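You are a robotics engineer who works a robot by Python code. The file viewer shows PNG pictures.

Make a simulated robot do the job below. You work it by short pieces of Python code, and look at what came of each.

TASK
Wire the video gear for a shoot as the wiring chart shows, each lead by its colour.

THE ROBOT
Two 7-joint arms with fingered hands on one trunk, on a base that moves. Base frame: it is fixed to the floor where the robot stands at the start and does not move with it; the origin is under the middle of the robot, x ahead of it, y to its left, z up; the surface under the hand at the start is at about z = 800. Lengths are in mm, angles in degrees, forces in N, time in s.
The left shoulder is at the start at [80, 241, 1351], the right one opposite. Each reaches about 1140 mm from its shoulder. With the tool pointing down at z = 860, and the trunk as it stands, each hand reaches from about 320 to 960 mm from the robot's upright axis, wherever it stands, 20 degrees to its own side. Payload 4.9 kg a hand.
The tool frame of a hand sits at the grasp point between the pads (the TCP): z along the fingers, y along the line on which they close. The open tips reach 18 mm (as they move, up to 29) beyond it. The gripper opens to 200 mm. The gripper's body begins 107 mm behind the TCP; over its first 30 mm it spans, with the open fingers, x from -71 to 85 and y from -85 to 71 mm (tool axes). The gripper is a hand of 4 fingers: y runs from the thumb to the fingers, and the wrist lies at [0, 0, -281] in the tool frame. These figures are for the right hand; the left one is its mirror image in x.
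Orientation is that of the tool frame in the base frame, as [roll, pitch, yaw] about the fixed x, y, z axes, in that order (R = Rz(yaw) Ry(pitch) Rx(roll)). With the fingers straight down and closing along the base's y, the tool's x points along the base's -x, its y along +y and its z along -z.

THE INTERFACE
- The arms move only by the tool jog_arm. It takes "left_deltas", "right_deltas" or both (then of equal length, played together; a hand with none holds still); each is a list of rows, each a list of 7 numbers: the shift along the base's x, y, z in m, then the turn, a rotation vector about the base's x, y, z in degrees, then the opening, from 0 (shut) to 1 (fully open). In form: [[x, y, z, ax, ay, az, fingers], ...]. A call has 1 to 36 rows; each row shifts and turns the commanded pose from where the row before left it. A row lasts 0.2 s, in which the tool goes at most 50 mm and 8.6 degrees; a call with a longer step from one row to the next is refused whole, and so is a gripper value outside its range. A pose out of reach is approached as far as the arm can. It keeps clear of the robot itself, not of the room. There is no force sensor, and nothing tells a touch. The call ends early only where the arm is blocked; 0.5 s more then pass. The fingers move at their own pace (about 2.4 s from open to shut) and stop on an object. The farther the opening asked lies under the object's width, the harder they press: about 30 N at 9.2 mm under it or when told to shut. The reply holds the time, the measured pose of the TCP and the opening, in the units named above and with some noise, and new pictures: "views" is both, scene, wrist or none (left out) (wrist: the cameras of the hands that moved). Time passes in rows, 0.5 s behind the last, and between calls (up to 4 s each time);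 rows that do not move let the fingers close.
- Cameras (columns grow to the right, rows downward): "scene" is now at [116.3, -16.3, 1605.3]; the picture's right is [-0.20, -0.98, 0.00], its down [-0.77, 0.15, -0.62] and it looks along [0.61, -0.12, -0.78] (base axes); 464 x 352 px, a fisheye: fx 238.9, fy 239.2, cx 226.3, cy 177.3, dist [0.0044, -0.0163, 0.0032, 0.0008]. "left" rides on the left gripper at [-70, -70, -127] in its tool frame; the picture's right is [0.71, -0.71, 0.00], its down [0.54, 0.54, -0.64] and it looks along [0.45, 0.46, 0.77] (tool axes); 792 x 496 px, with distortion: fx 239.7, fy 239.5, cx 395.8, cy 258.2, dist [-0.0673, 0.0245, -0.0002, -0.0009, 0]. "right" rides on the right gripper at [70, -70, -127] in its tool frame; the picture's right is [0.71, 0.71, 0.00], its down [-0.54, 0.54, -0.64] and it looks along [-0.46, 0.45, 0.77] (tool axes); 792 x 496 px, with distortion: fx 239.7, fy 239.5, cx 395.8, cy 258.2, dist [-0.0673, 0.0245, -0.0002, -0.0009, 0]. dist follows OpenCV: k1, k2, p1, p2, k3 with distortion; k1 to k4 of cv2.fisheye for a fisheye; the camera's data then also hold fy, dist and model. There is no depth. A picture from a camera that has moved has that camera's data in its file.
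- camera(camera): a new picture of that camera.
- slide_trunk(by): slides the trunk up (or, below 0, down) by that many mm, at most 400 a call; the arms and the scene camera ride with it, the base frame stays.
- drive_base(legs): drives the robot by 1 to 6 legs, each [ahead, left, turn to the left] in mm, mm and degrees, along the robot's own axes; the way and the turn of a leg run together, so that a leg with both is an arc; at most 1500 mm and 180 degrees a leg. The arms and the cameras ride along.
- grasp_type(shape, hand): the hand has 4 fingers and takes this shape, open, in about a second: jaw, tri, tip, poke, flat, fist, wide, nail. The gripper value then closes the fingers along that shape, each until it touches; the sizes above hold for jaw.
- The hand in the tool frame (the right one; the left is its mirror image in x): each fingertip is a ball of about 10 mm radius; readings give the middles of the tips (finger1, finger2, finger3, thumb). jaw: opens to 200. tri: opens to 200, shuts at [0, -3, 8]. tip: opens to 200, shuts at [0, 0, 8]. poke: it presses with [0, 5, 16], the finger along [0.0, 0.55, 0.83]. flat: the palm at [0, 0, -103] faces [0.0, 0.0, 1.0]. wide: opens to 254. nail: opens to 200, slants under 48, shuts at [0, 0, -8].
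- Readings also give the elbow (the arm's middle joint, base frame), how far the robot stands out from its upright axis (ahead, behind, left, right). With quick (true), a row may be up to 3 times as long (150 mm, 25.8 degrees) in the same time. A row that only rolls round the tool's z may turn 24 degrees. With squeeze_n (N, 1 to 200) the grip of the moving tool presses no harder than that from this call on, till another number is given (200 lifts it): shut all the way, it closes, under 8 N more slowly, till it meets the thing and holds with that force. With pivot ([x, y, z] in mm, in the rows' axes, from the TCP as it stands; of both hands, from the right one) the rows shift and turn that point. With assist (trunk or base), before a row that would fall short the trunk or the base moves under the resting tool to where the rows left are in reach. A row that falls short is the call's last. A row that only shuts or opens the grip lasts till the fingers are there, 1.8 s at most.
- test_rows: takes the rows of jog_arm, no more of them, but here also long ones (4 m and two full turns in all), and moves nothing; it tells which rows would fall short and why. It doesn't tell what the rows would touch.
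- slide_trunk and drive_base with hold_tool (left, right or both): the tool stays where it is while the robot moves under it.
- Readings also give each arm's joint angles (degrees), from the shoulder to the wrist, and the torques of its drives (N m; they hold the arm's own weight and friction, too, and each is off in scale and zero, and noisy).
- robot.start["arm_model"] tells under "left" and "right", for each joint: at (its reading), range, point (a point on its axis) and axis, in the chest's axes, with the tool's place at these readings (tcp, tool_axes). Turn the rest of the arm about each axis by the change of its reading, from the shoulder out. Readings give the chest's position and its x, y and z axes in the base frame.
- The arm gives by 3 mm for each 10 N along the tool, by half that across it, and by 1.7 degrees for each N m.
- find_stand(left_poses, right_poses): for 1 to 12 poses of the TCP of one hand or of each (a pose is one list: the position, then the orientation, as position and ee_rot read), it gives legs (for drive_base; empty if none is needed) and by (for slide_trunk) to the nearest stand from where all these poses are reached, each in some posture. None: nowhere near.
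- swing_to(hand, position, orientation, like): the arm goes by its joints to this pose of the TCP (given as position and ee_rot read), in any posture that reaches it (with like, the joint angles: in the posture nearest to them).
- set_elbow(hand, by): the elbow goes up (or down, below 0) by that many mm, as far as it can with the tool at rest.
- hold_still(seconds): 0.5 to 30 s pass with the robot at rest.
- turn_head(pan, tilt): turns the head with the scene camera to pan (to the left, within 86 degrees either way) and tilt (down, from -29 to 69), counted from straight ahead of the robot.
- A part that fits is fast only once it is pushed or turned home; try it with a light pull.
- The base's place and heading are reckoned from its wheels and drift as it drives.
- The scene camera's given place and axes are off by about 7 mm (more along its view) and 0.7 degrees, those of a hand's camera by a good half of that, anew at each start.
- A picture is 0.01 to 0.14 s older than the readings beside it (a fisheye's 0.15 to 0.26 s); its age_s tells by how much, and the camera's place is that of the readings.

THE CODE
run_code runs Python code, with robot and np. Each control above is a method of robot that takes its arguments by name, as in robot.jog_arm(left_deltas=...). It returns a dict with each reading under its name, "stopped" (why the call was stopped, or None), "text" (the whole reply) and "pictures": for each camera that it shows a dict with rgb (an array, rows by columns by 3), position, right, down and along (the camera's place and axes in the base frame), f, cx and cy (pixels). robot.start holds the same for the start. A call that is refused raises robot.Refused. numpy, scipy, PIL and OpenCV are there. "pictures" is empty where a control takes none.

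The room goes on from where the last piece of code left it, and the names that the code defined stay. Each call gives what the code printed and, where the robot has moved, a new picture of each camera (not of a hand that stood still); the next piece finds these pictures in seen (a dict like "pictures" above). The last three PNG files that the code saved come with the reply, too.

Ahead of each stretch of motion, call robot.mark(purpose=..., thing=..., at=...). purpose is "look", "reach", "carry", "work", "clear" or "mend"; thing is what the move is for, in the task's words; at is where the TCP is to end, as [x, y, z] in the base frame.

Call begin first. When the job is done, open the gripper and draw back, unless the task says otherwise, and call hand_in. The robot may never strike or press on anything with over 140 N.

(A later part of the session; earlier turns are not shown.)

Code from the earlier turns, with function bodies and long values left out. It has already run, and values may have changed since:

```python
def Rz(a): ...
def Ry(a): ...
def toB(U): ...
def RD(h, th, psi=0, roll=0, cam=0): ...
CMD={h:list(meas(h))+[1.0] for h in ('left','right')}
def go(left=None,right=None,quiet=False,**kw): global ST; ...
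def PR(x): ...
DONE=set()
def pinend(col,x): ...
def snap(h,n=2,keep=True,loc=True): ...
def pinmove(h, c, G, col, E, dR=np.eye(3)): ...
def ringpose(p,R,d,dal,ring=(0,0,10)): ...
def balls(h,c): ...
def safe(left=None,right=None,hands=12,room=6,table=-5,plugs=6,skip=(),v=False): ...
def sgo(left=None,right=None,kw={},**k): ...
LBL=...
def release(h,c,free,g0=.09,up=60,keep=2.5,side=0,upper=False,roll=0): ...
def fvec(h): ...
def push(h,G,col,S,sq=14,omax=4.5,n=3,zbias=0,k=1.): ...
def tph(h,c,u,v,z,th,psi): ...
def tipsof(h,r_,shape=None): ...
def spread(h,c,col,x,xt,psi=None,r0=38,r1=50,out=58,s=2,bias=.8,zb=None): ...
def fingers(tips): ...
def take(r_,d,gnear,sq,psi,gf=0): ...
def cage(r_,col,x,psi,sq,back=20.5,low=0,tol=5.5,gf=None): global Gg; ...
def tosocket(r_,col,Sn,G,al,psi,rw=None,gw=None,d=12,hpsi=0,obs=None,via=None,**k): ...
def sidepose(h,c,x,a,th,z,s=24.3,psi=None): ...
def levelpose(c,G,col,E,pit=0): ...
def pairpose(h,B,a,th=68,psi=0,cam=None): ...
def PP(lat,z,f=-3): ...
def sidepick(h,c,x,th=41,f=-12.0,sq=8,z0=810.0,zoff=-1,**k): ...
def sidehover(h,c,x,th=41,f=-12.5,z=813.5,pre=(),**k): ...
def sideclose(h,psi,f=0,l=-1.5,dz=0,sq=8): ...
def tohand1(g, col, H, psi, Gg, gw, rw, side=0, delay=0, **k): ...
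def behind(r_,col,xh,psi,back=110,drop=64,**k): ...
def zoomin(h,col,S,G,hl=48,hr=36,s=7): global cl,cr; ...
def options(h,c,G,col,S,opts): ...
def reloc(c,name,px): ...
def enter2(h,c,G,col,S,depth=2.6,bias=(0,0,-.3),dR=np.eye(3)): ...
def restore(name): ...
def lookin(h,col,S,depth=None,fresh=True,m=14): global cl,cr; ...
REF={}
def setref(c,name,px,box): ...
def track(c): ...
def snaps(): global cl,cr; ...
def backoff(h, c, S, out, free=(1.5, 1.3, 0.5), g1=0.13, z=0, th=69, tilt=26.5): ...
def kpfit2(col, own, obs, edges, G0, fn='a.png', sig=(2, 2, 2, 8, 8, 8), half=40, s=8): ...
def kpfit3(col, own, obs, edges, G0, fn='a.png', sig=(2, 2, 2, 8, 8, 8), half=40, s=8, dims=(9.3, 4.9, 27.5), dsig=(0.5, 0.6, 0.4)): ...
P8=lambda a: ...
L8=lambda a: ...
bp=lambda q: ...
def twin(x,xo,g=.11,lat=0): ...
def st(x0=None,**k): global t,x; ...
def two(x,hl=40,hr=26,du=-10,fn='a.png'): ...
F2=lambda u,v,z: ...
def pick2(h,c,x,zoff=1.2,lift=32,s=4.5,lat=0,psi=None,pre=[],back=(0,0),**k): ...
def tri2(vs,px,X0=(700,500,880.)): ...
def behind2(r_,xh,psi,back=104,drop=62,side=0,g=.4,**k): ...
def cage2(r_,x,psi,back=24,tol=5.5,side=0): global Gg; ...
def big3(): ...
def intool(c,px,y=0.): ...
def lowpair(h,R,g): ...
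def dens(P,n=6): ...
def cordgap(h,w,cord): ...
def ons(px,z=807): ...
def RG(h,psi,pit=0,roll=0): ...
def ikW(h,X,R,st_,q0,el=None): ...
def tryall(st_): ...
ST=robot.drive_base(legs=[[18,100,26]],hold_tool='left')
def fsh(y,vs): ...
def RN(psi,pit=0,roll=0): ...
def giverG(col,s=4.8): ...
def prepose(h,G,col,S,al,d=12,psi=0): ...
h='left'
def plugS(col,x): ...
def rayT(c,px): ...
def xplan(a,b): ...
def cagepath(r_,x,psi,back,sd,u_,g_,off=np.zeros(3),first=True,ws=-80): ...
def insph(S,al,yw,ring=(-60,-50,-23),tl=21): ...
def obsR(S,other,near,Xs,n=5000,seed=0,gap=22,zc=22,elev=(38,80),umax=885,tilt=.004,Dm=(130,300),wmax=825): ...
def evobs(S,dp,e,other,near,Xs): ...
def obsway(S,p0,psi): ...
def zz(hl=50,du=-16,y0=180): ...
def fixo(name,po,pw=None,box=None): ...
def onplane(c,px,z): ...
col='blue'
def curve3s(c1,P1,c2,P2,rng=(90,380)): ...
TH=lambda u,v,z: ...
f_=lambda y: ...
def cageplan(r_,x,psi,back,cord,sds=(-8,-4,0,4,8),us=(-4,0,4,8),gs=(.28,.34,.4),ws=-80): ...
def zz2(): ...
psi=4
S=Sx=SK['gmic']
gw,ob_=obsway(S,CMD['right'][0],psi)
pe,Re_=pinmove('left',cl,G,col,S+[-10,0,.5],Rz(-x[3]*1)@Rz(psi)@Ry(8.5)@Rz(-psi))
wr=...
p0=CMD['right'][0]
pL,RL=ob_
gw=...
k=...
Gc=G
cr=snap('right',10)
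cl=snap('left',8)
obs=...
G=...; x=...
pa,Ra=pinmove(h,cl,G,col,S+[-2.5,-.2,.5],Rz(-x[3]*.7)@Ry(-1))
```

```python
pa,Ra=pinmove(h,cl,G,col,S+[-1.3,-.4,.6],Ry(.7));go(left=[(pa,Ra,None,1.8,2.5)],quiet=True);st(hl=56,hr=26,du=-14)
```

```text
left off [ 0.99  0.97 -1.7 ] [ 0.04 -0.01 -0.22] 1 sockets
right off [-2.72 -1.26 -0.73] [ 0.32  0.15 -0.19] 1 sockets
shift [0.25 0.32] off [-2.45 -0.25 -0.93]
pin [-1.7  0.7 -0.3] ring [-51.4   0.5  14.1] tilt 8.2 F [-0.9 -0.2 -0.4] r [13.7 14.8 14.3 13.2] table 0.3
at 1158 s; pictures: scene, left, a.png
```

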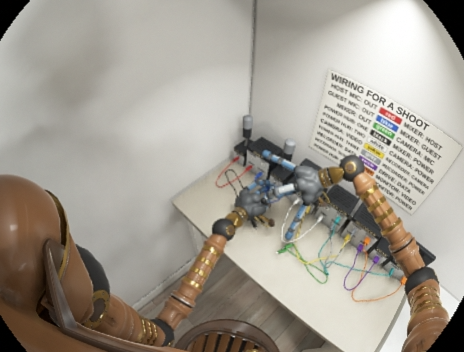

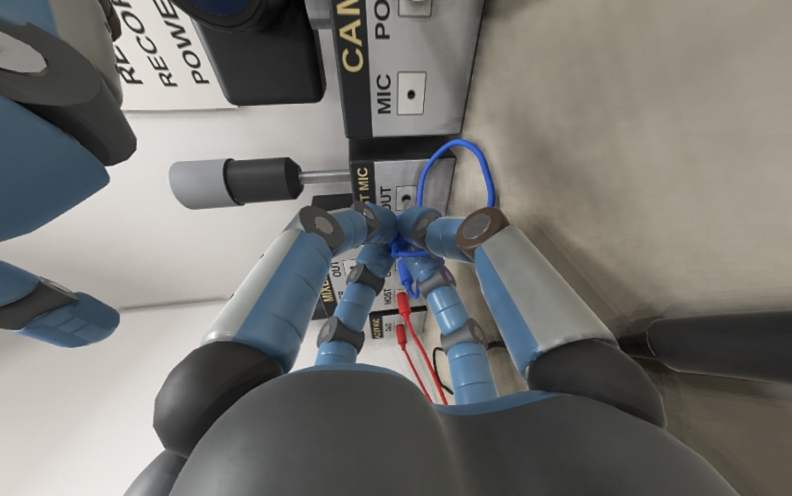

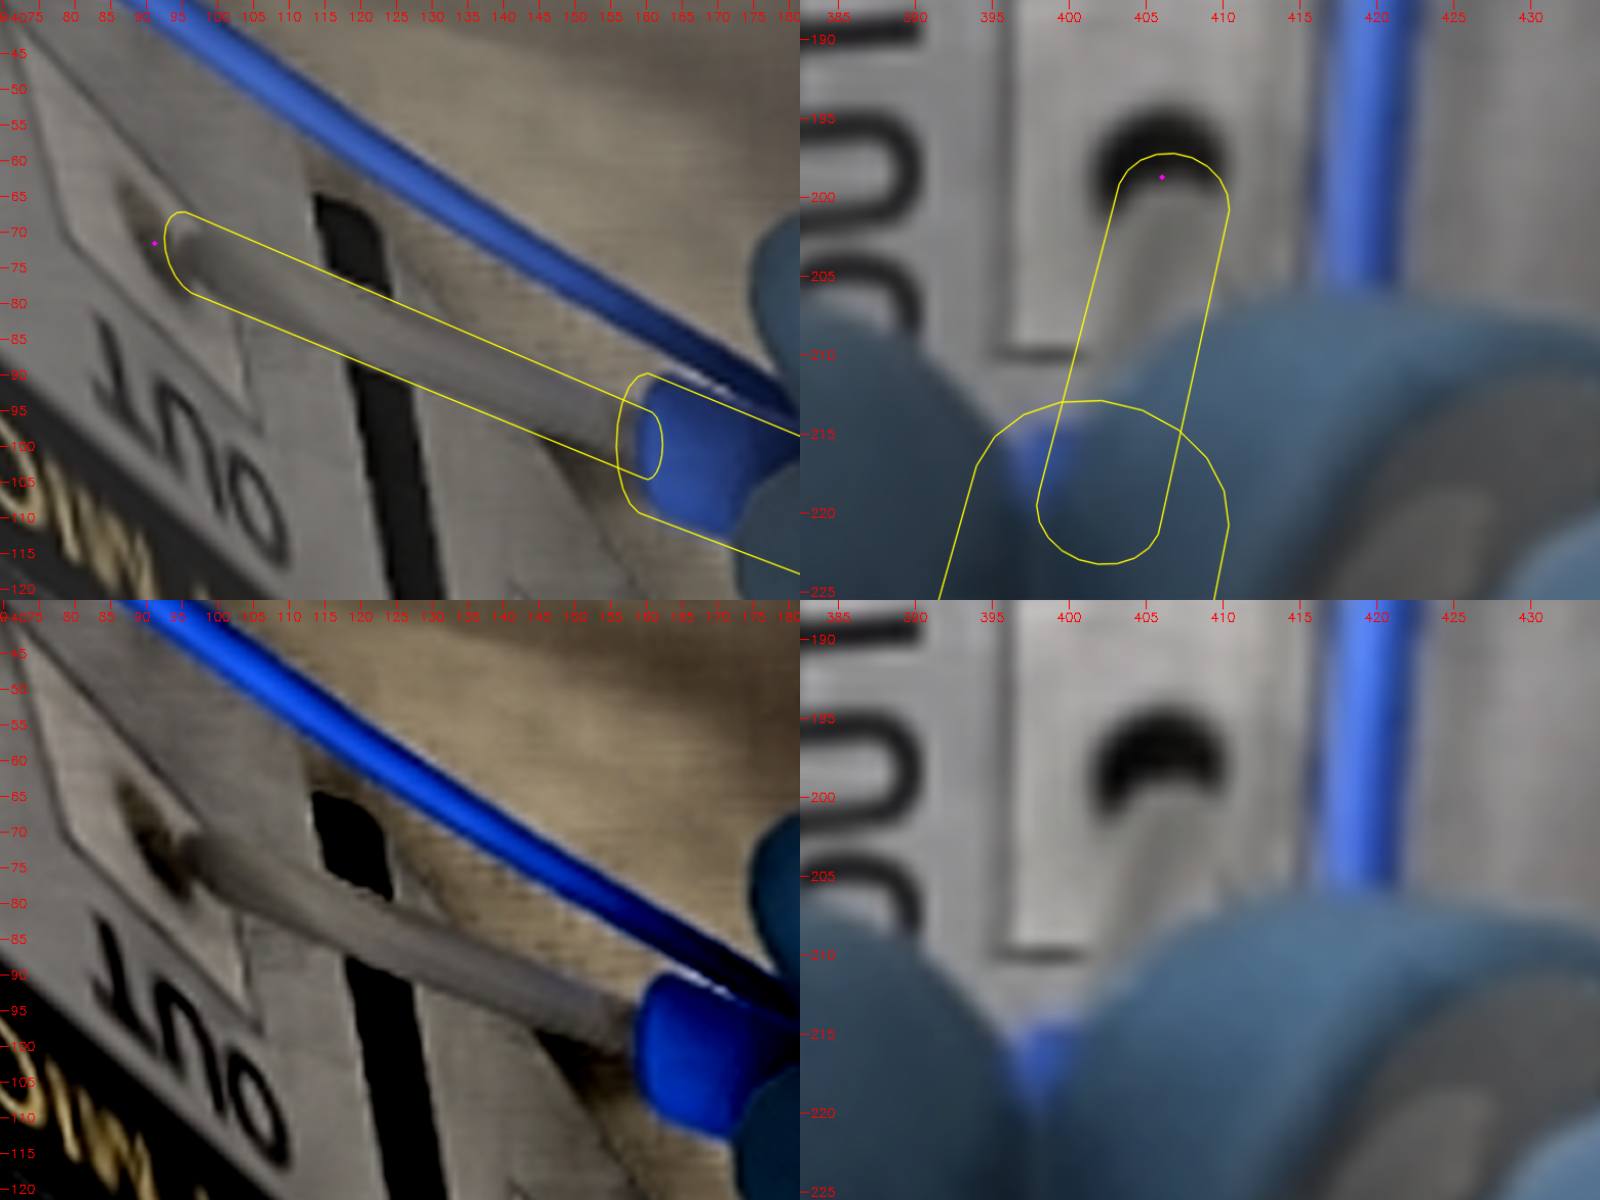

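```python
p,R,_=CMD[h]
go(left=[(p+[1.5,-.8,-.2],R,None,1.8),(p+[6.6,-.9,-.9],R,None,1.8)],quiet=True);st(hl=56,hr=26,du=-14)
```

```text
left off [ 0.9   1.26 -1.75] [-0.07 -0.05 -0.21] 1 sockets
right off [-2.95 -1.28 -0.8 ] [ 0.36  0.13 -0.19] 1 sockets
shift [-0.49 -0.18] off [-2.76 -0.41 -0.86]
pin [ 4.9  0.1 -1.2] ring [-45.   -0.2  13.3] tilt 8.2 F [-4.7 -1.5  0.8] r [13.7 14.8 14.6 13.1] table -0.3
at 1159 s; pictures: scene, left, a.png
```

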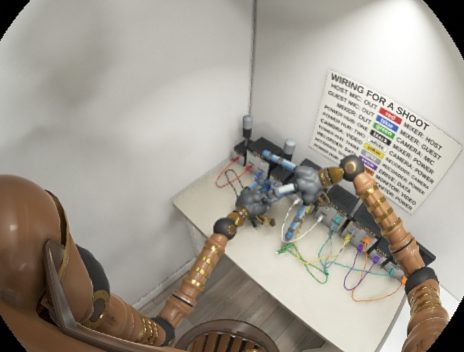

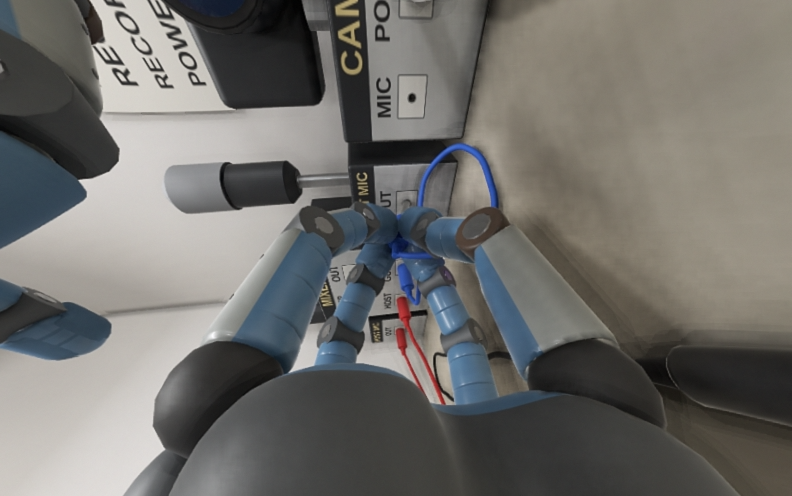

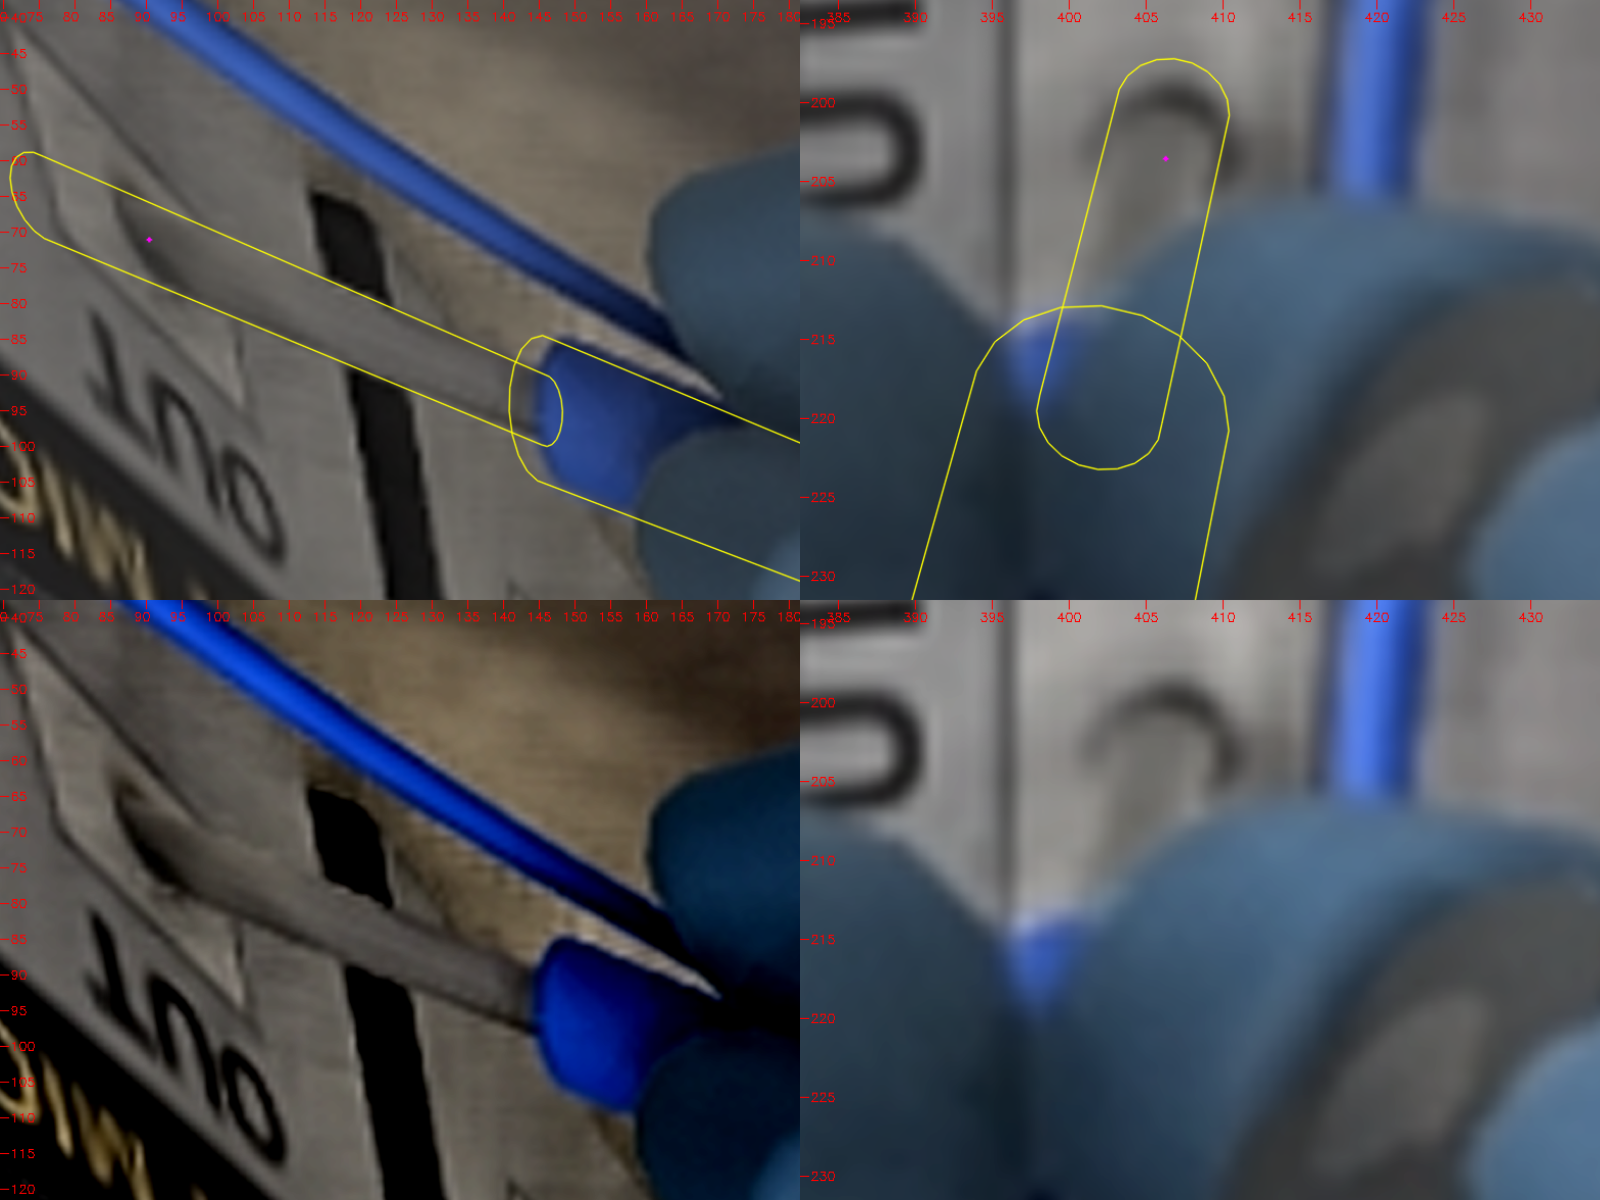

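```python
p,R,_=CMD[h];rg=(0,0,8.5)
w=[(*ringpose(p,R,[.6,.1,-3],3.8,rg),None,3,3.8),(*ringpose(p,R,[3,.7,-13.2],14.2,rg),None,2.9,3)]
sgo(left=w,table=-5,room=0,plugs=-3,kw=dict(quiet=True));st(np.r_[S-[14+21,0,0],0,0,0],hl=56,hr=26,du=-14)
```

```text
{'l:table': (2.4, 0, 48)} 5 rows
left off [-0.21  1.92  2.68] [ 0.   -0.74 -0.06] 2 sockets
right off [-2.91 -1.28 -0.84] [ 0.36  0.13 -0.19] 1 sockets
shift [-0.36 -0.01] off [-2.72 -0.38 -0.95]
pin [  2.1   1.6 -21. ] ring [-43.6   1.6   3.9] tilt 21.6 F [-9.  -0.9  5.2] r [11.5 14.  15.5 12.9] table 1.6
at 1161 s; pictures: scene, left, a.png
```

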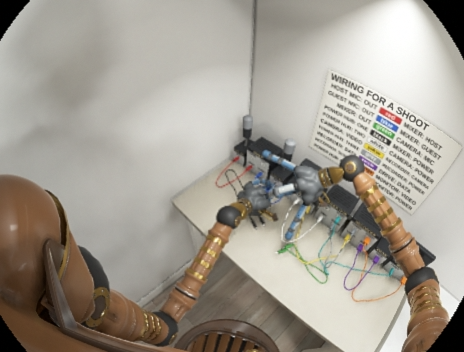

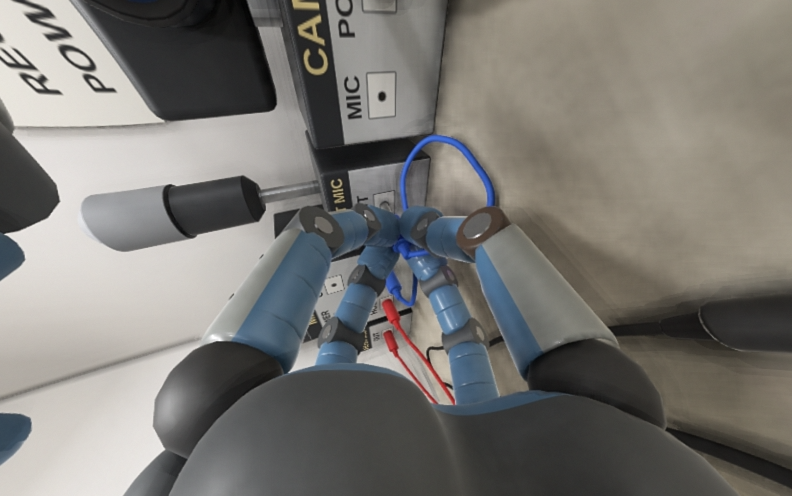

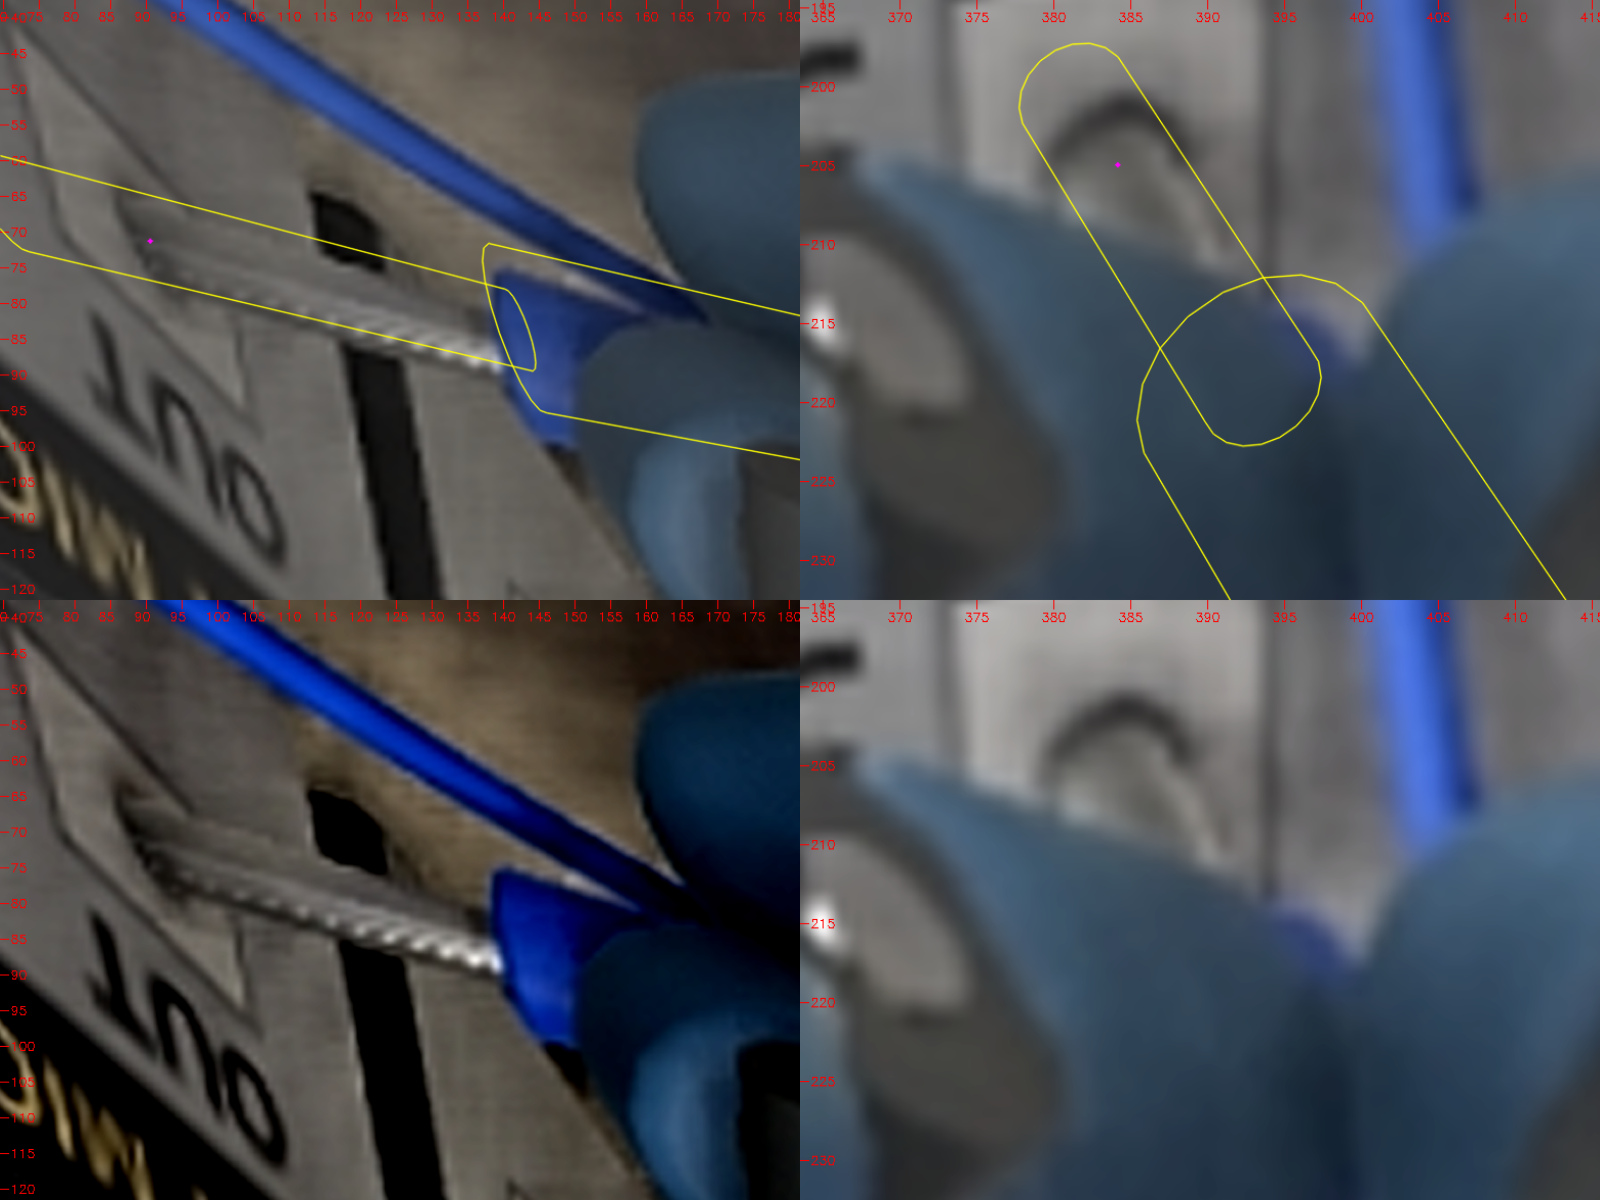

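```python
p,R,_=CMD[h]
w=[(*ringpose(p,R,[.3,-.4,-.8],2.5,rg),None,2,2.5),(*ringpose(p,R,[1.5,-1,-2.2],5,rg),None,2,2.5)]
sgo(left=w,table=-5,room=0,plugs=-3,kw=dict(quiet=True));st(np.r_[S-[14+20,0,0],0,0,0],hl=56,hr=26,du=-14)
```

```text
{'l:table': (1.7, 0, 48), 'b:hands': (16.2, 1, 78, 54)} 2 rows
left off [-0.71  2.5   3.58] [ 0.11 -0.77  0.25] 2 sockets
right off [-2.91 -0.7  -0.66] [ 0.33  0.15 -0.16] 1 sockets
shift [-1.05 -0.47] off [-2.86 -0.4  -0.69]
pin [  0.8   1.5 -26.1] ring [-42.3   1.4   1.9] tilt 26.5 F [-11.6  -1.7   5.9] r [12.4 15.1 17.3 13.6] table 4.1
at 1161 s; pictures: scene, left, a.png
```

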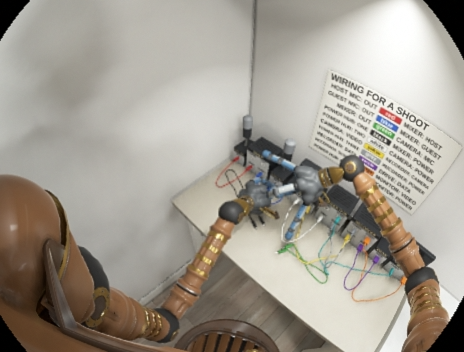

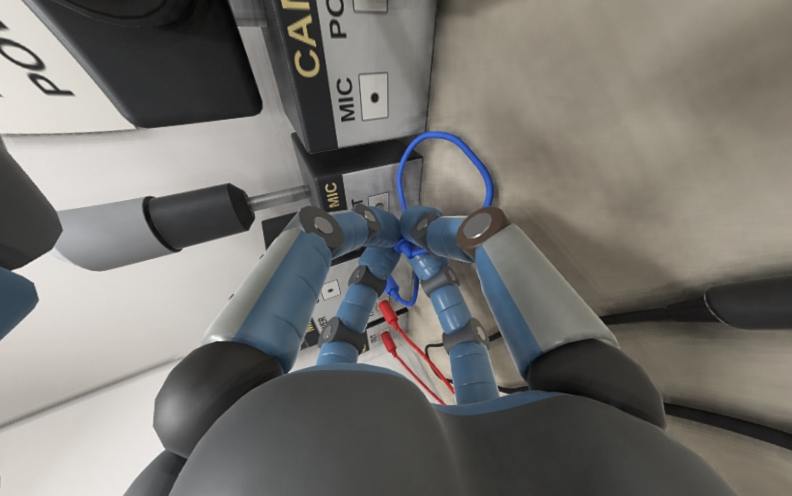

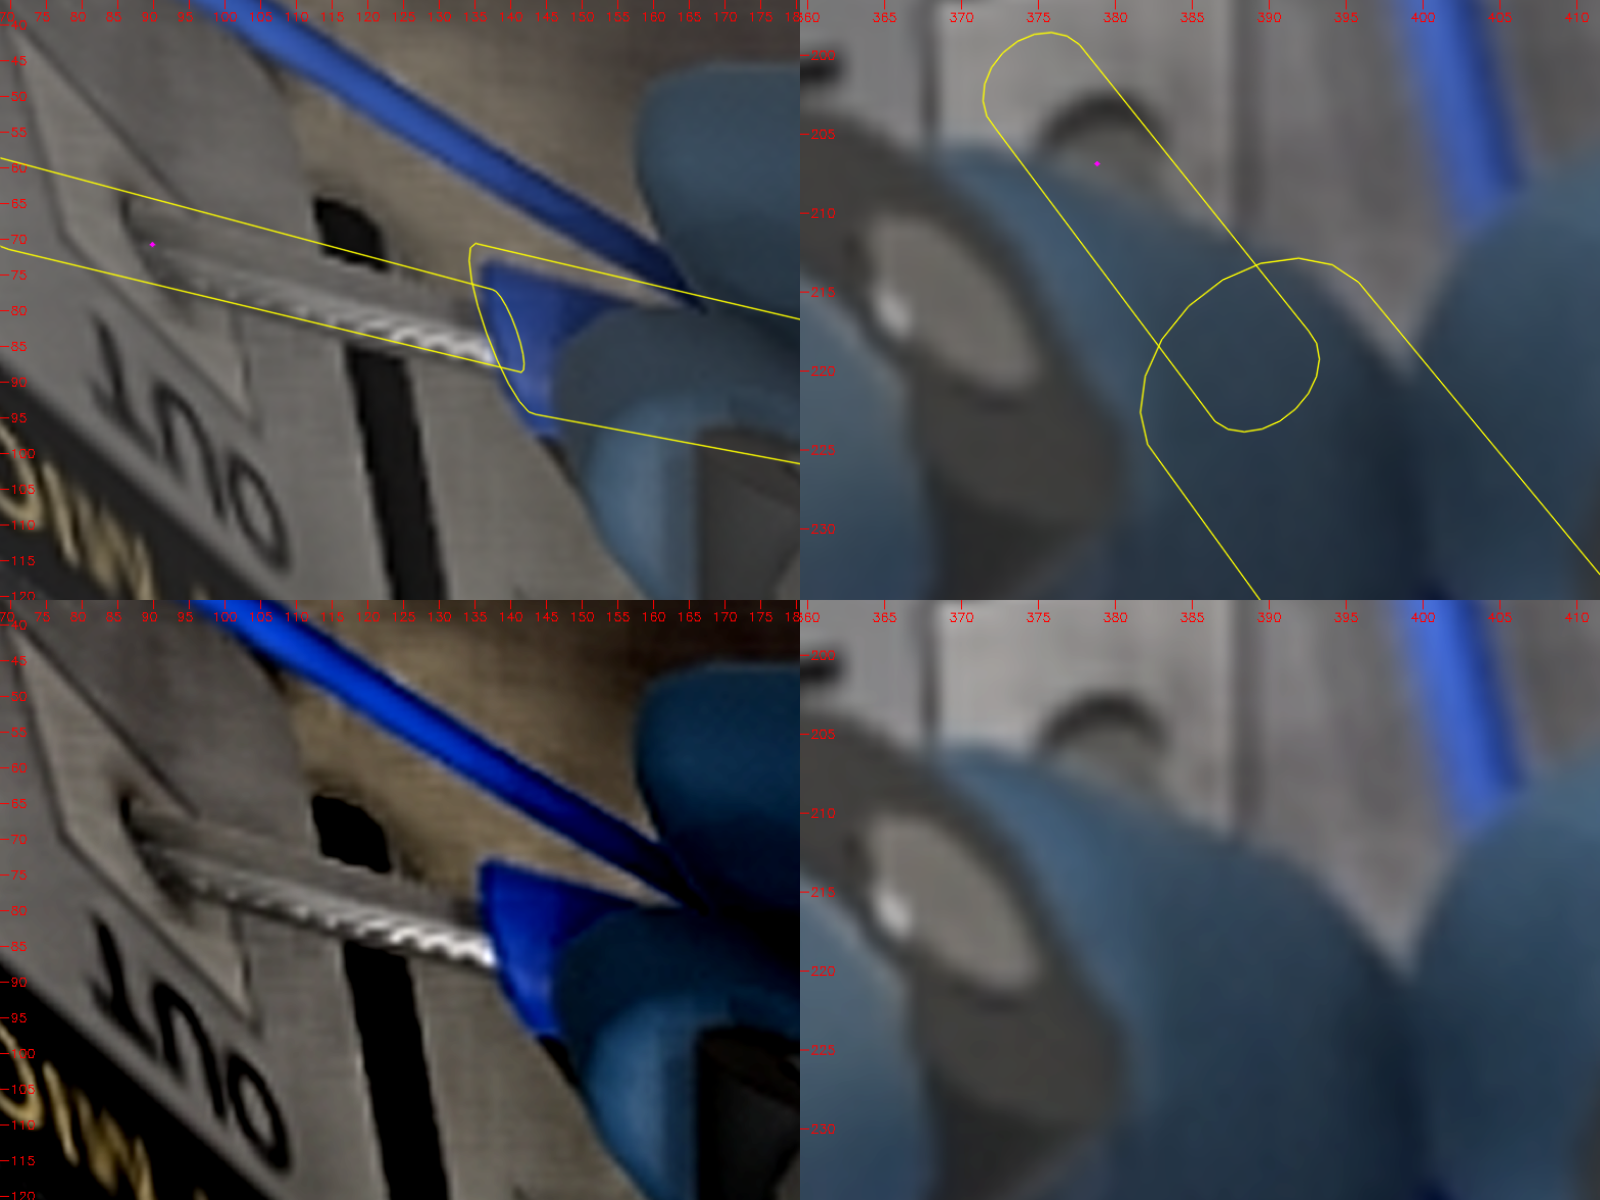

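```python
p,R,_=CMD[h]
w=[(p+[1,-1.,-1.4],R,None,1.2),(p+[13,-1.6,-1.8],R,None,2.4)]
go(left=w,quiet=True);st(np.r_[S-[14+11,0,0],0,0,0],hl=44,hr=26,du=-8)
```

```text
left off [-4.01  2.09  3.55] [ 0.12 -0.84  0.39] 2 sockets
right off [-3.59 -0.01 -0.33] [ 0.37  0.15 -0.15] 2 sockets
shift [-3.92 -2.17] off [-3.93 -0.83 -0.07]
pin [ 10.5  -0.3 -27.9] ring [-33.3  -0.5  -0.6] tilt 26.5 F [-19.   -1.4   8.1] r [10.5 13.6 18.4 13.6] table 1.3
at 1163 s; pictures: scene, left, a.png
```

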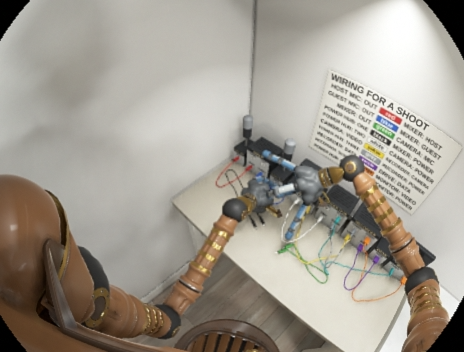

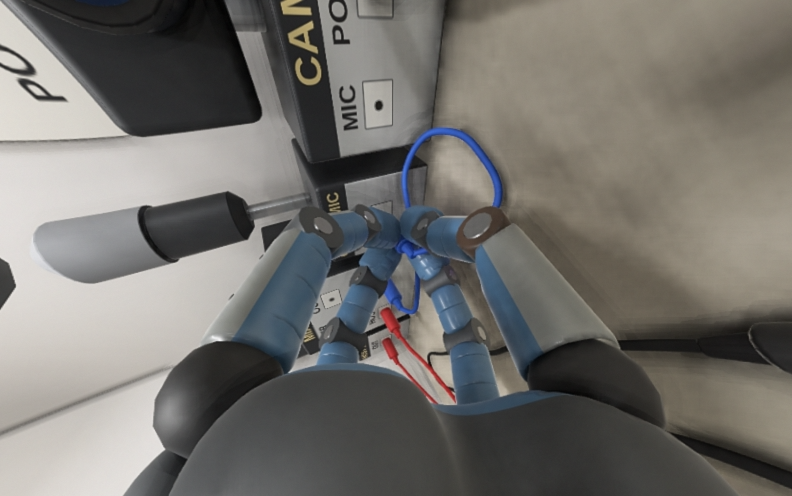

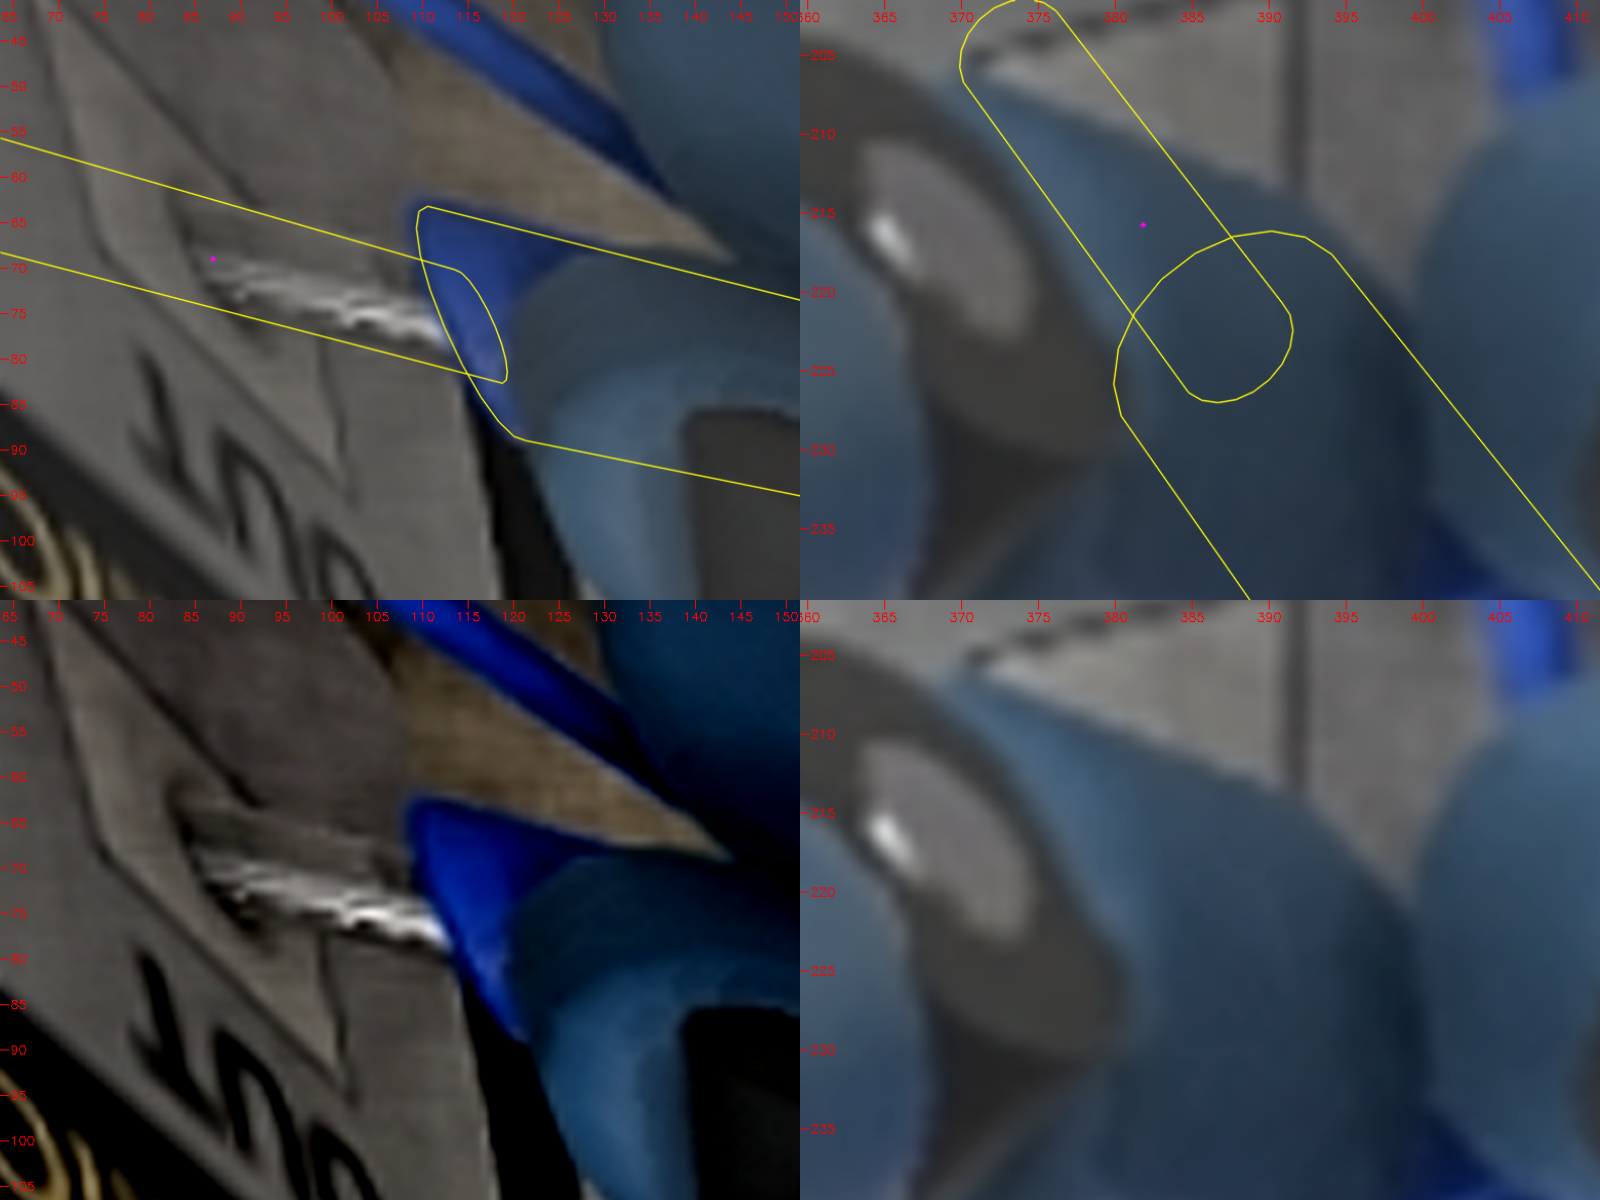

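```python
p,R,_=CMD[h]
go(left=[(p+[12.4,0,.5],R,None,2.2)],quiet=True);REF.clear();st(np.r_[S-[14,0,0],0,0,0],hl=40,hr=26,du=-8)
```

```text
left off [-3.65  2.33  2.88] [ 0.08 -0.69  0.31] 1 sockets
right off [-3.59 -0.11 -0.32] [ 0.37  0.15 -0.15] 2 sockets
pin [ 23.2  -0.2 -28.2] ring [-20.5  -0.3  -0.8] tilt 26.6 F [-26.1  -3.2   9.4] r [10.5 13.6 18.4 13.6] table 1.3
at 1165 s; pictures: scene, left, a.png
```

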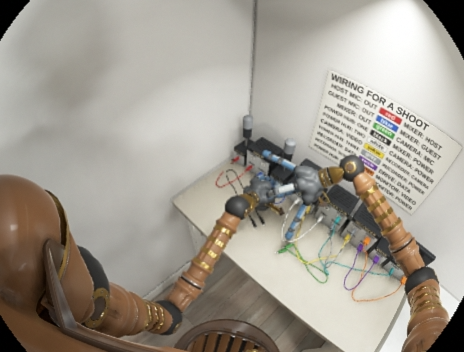

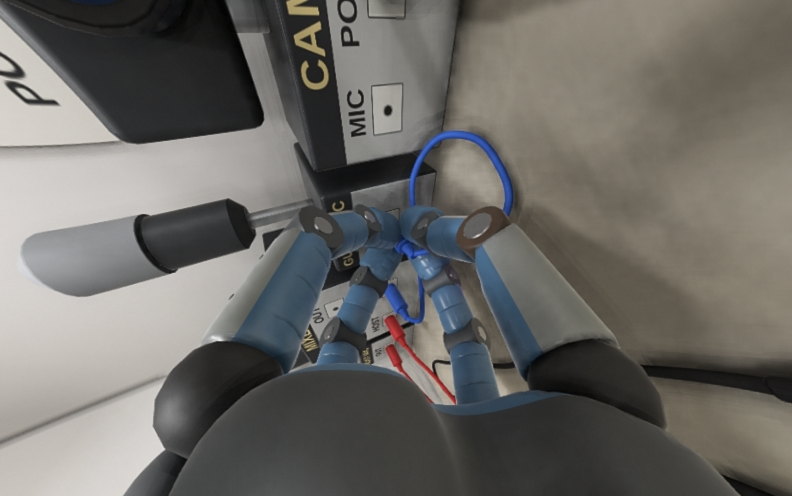

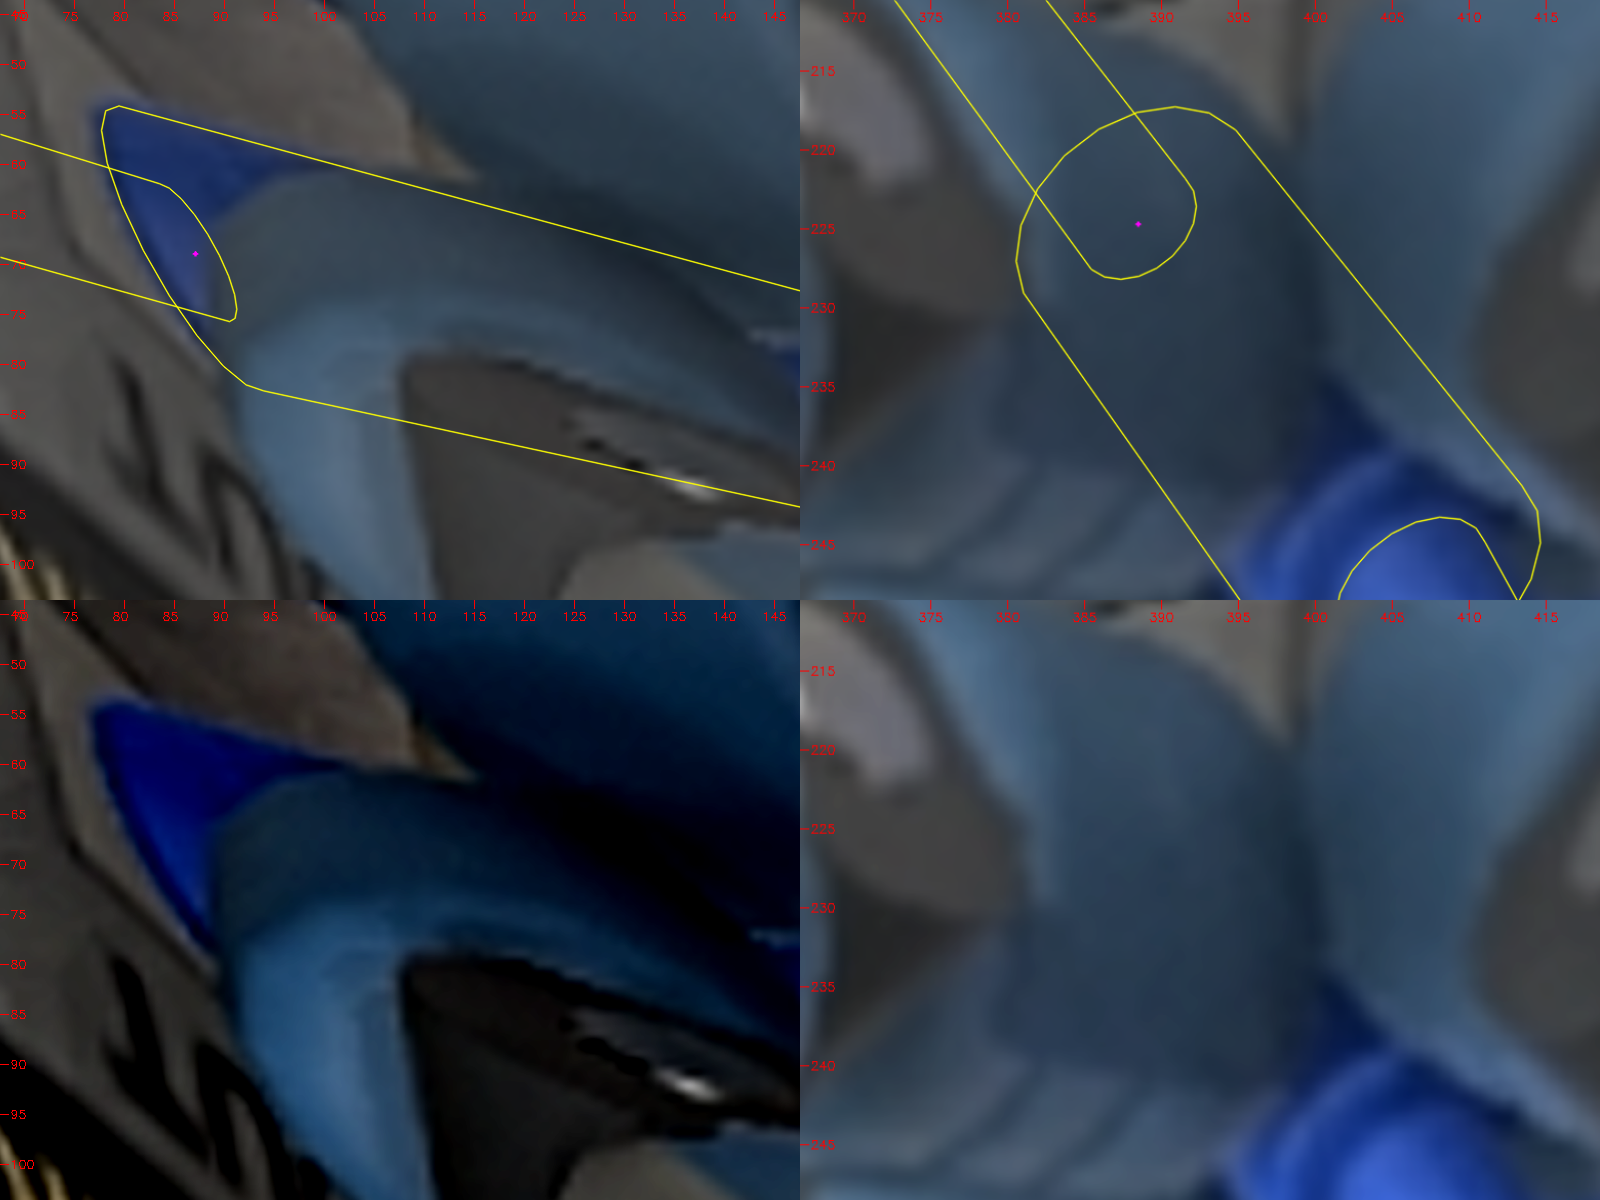

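```python
pr0=CMD['right'][0]
p,R,_=CMD[h];w=release(h,cl,(-.3,.8,.3),g0=.095,keep=1.)[:3];p0,R0=w[2][0],w[2][1]
w=w+[(*ringpose(p0,R0,[-10,0,2],1),.125,9,3),(*ringpose(p0,R0,[-28,0,7],3),.15,9,5),(*ringpose(p0,R0,[-55,0,32],4),.2,14,5),(*ringpose(p0,R0,[-100,8,85],-2),.25,20,5),((680,520,965),RD('left',72,4,0,90),.3,26,5)]
wr=[(None,None,None),(pr0+[-6,-45,35],RG('right',60,24,40),None,16),((715,275,1020),RG('right',80,10,20),.12,20),((690,245,975),RG('right',115,0,0),.12,20)]
robot.mark(purpose='clear',thing='blue plug, seated',at=toB(w[-1][0]).tolist())
sgo(left=w,right=wr,table=-5,room=-2,plugs=-3,hands=6,v=True);DONE.add('gmic');EXCL=set();REF.clear();cl=snap('left');cr=snap('right',4);cs=snap('scene');big3()
```

```text
{'l:table': (1.7, 0, 48), 'l:mixer': (19.2, 1, 23), 'l:gmic': (0.2, 1, 0), 'l:cam': (14.4, 1, 5), 'b:hands': (-22.8, 16, 80, 37)} 20 rows
left [  5. -18. -18. 103.   9. -55.   8.   0.] [ 11.   2.  -0. 133.  39. -43.  34.   0.]
right [  36.   50.  -82.   98.   63. -115. -100.    0.] [ 46.  55. -67. 124.  93. -72. -78.   0.]
Traceback (most recent call last):
  File "code631", line 6, in <module>
    sgo(left=w,right=wr,table=-5,room=-2,plugs=-3,hands=6,v=True);DONE.add('gmic');EXCL=set();REF.clear();cl=snap('left');cr=snap('right',4);cs=snap('scene');big3()
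    ~~~^^^^^^^^^^^^^^^^^^^^^^^^^^^^^^^^^^^^^^^^^^^^^^^^^^^^^^^^^^
  File "code151", line 35, in sgo
    safe(left,right,**k);return go(left=left,right=right,**kw)
    ~~~~^^^^^^^^^^^^^^^^
  File "code151", line 33, in safe
    if bad: raise RuntimeError(str(bad))
            ^^^^^^^^^^^^^^^^^^^^^^^^^^^^
RuntimeError: {('b', 'hands'): (-22.8, 16, 80, 37)}
at 1165 s; pictures: scene
```

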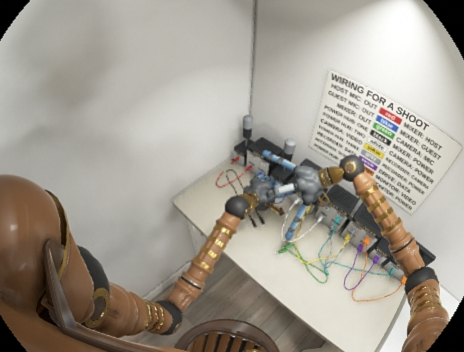

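```python
w=w[:-2]+[(*ringpose(p0,R0,[-95,25,90],-3),.25,20,5),((705,585,975),RD('left',72,4,0,90),.3,28,5)]
wr=[(None,None,None),(pr0+[-4,-45,35],RG('right',58,25,42),None,16),((730,265,1025),RG('right',62,14,26),.12,14),((705,235,1020),RG('right',85,5,10),.12,12),((690,240,975),RG('right',118,0,0),.12,20)]
robot.mark(purpose='clear',thing='blue plug, seated',at=toB(np.array([705,585,975.])).tolist())
sgo(left=w,right=wr,table=-5,room=-2,plugs=-3,hands=6,v=True);DONE.add('gmic');EXCL=set();REF.clear();cl=snap('left');cr=snap('right',4);cs=snap('scene');big3()
```

```text
{'l:table': (1.7, 0, 48), 'l:mixer': (19.2, 1, 23), 'l:gmic': (0.2, 1, 0), 'l:cam': (14.4, 1, 5), 'b:hands': (11.7, 0, 78, 55)} 20 rows
left [  5.  -9. -18. 103.   9. -59.   6.   0.] [ 16.   2.   0. 127.  43. -43.  34.   0.]
right [  37.   50.  -82.   98.   63. -115. -103.    0.] [ 48.  55. -70. 125.  93. -72. -66.   0.]
left pos [706.2  585.23 973.  ] err [ 1.2   0.23 -2.  ] rot [-0.22  0.17 -0.09] gap 60.1 q [ 16.   -9.4   1.4 128.3  43.6 -59.9   6. ] el [155.91 310.43 902.3 ]
right pos [688.15 241.7  976.7 ] err [-1.85  1.7   1.7 ] rot [0.12 0.41 0.  ] gap 23.1 q [ 36.9  77.  -95.3 126.   76.4 -93.  -93.6] el [ 820.93 -151.52 1245.3 ]
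left off [ 1.01  1.   -1.69] [-0.23  0.13 -0.08] 2 sockets
no sockets
right off [-2.43  1.17  0.15] [0.2  0.4  0.05] 0 sockets
at 1169 s; pictures: scene, right, left, a.png, b.png, c.png
```

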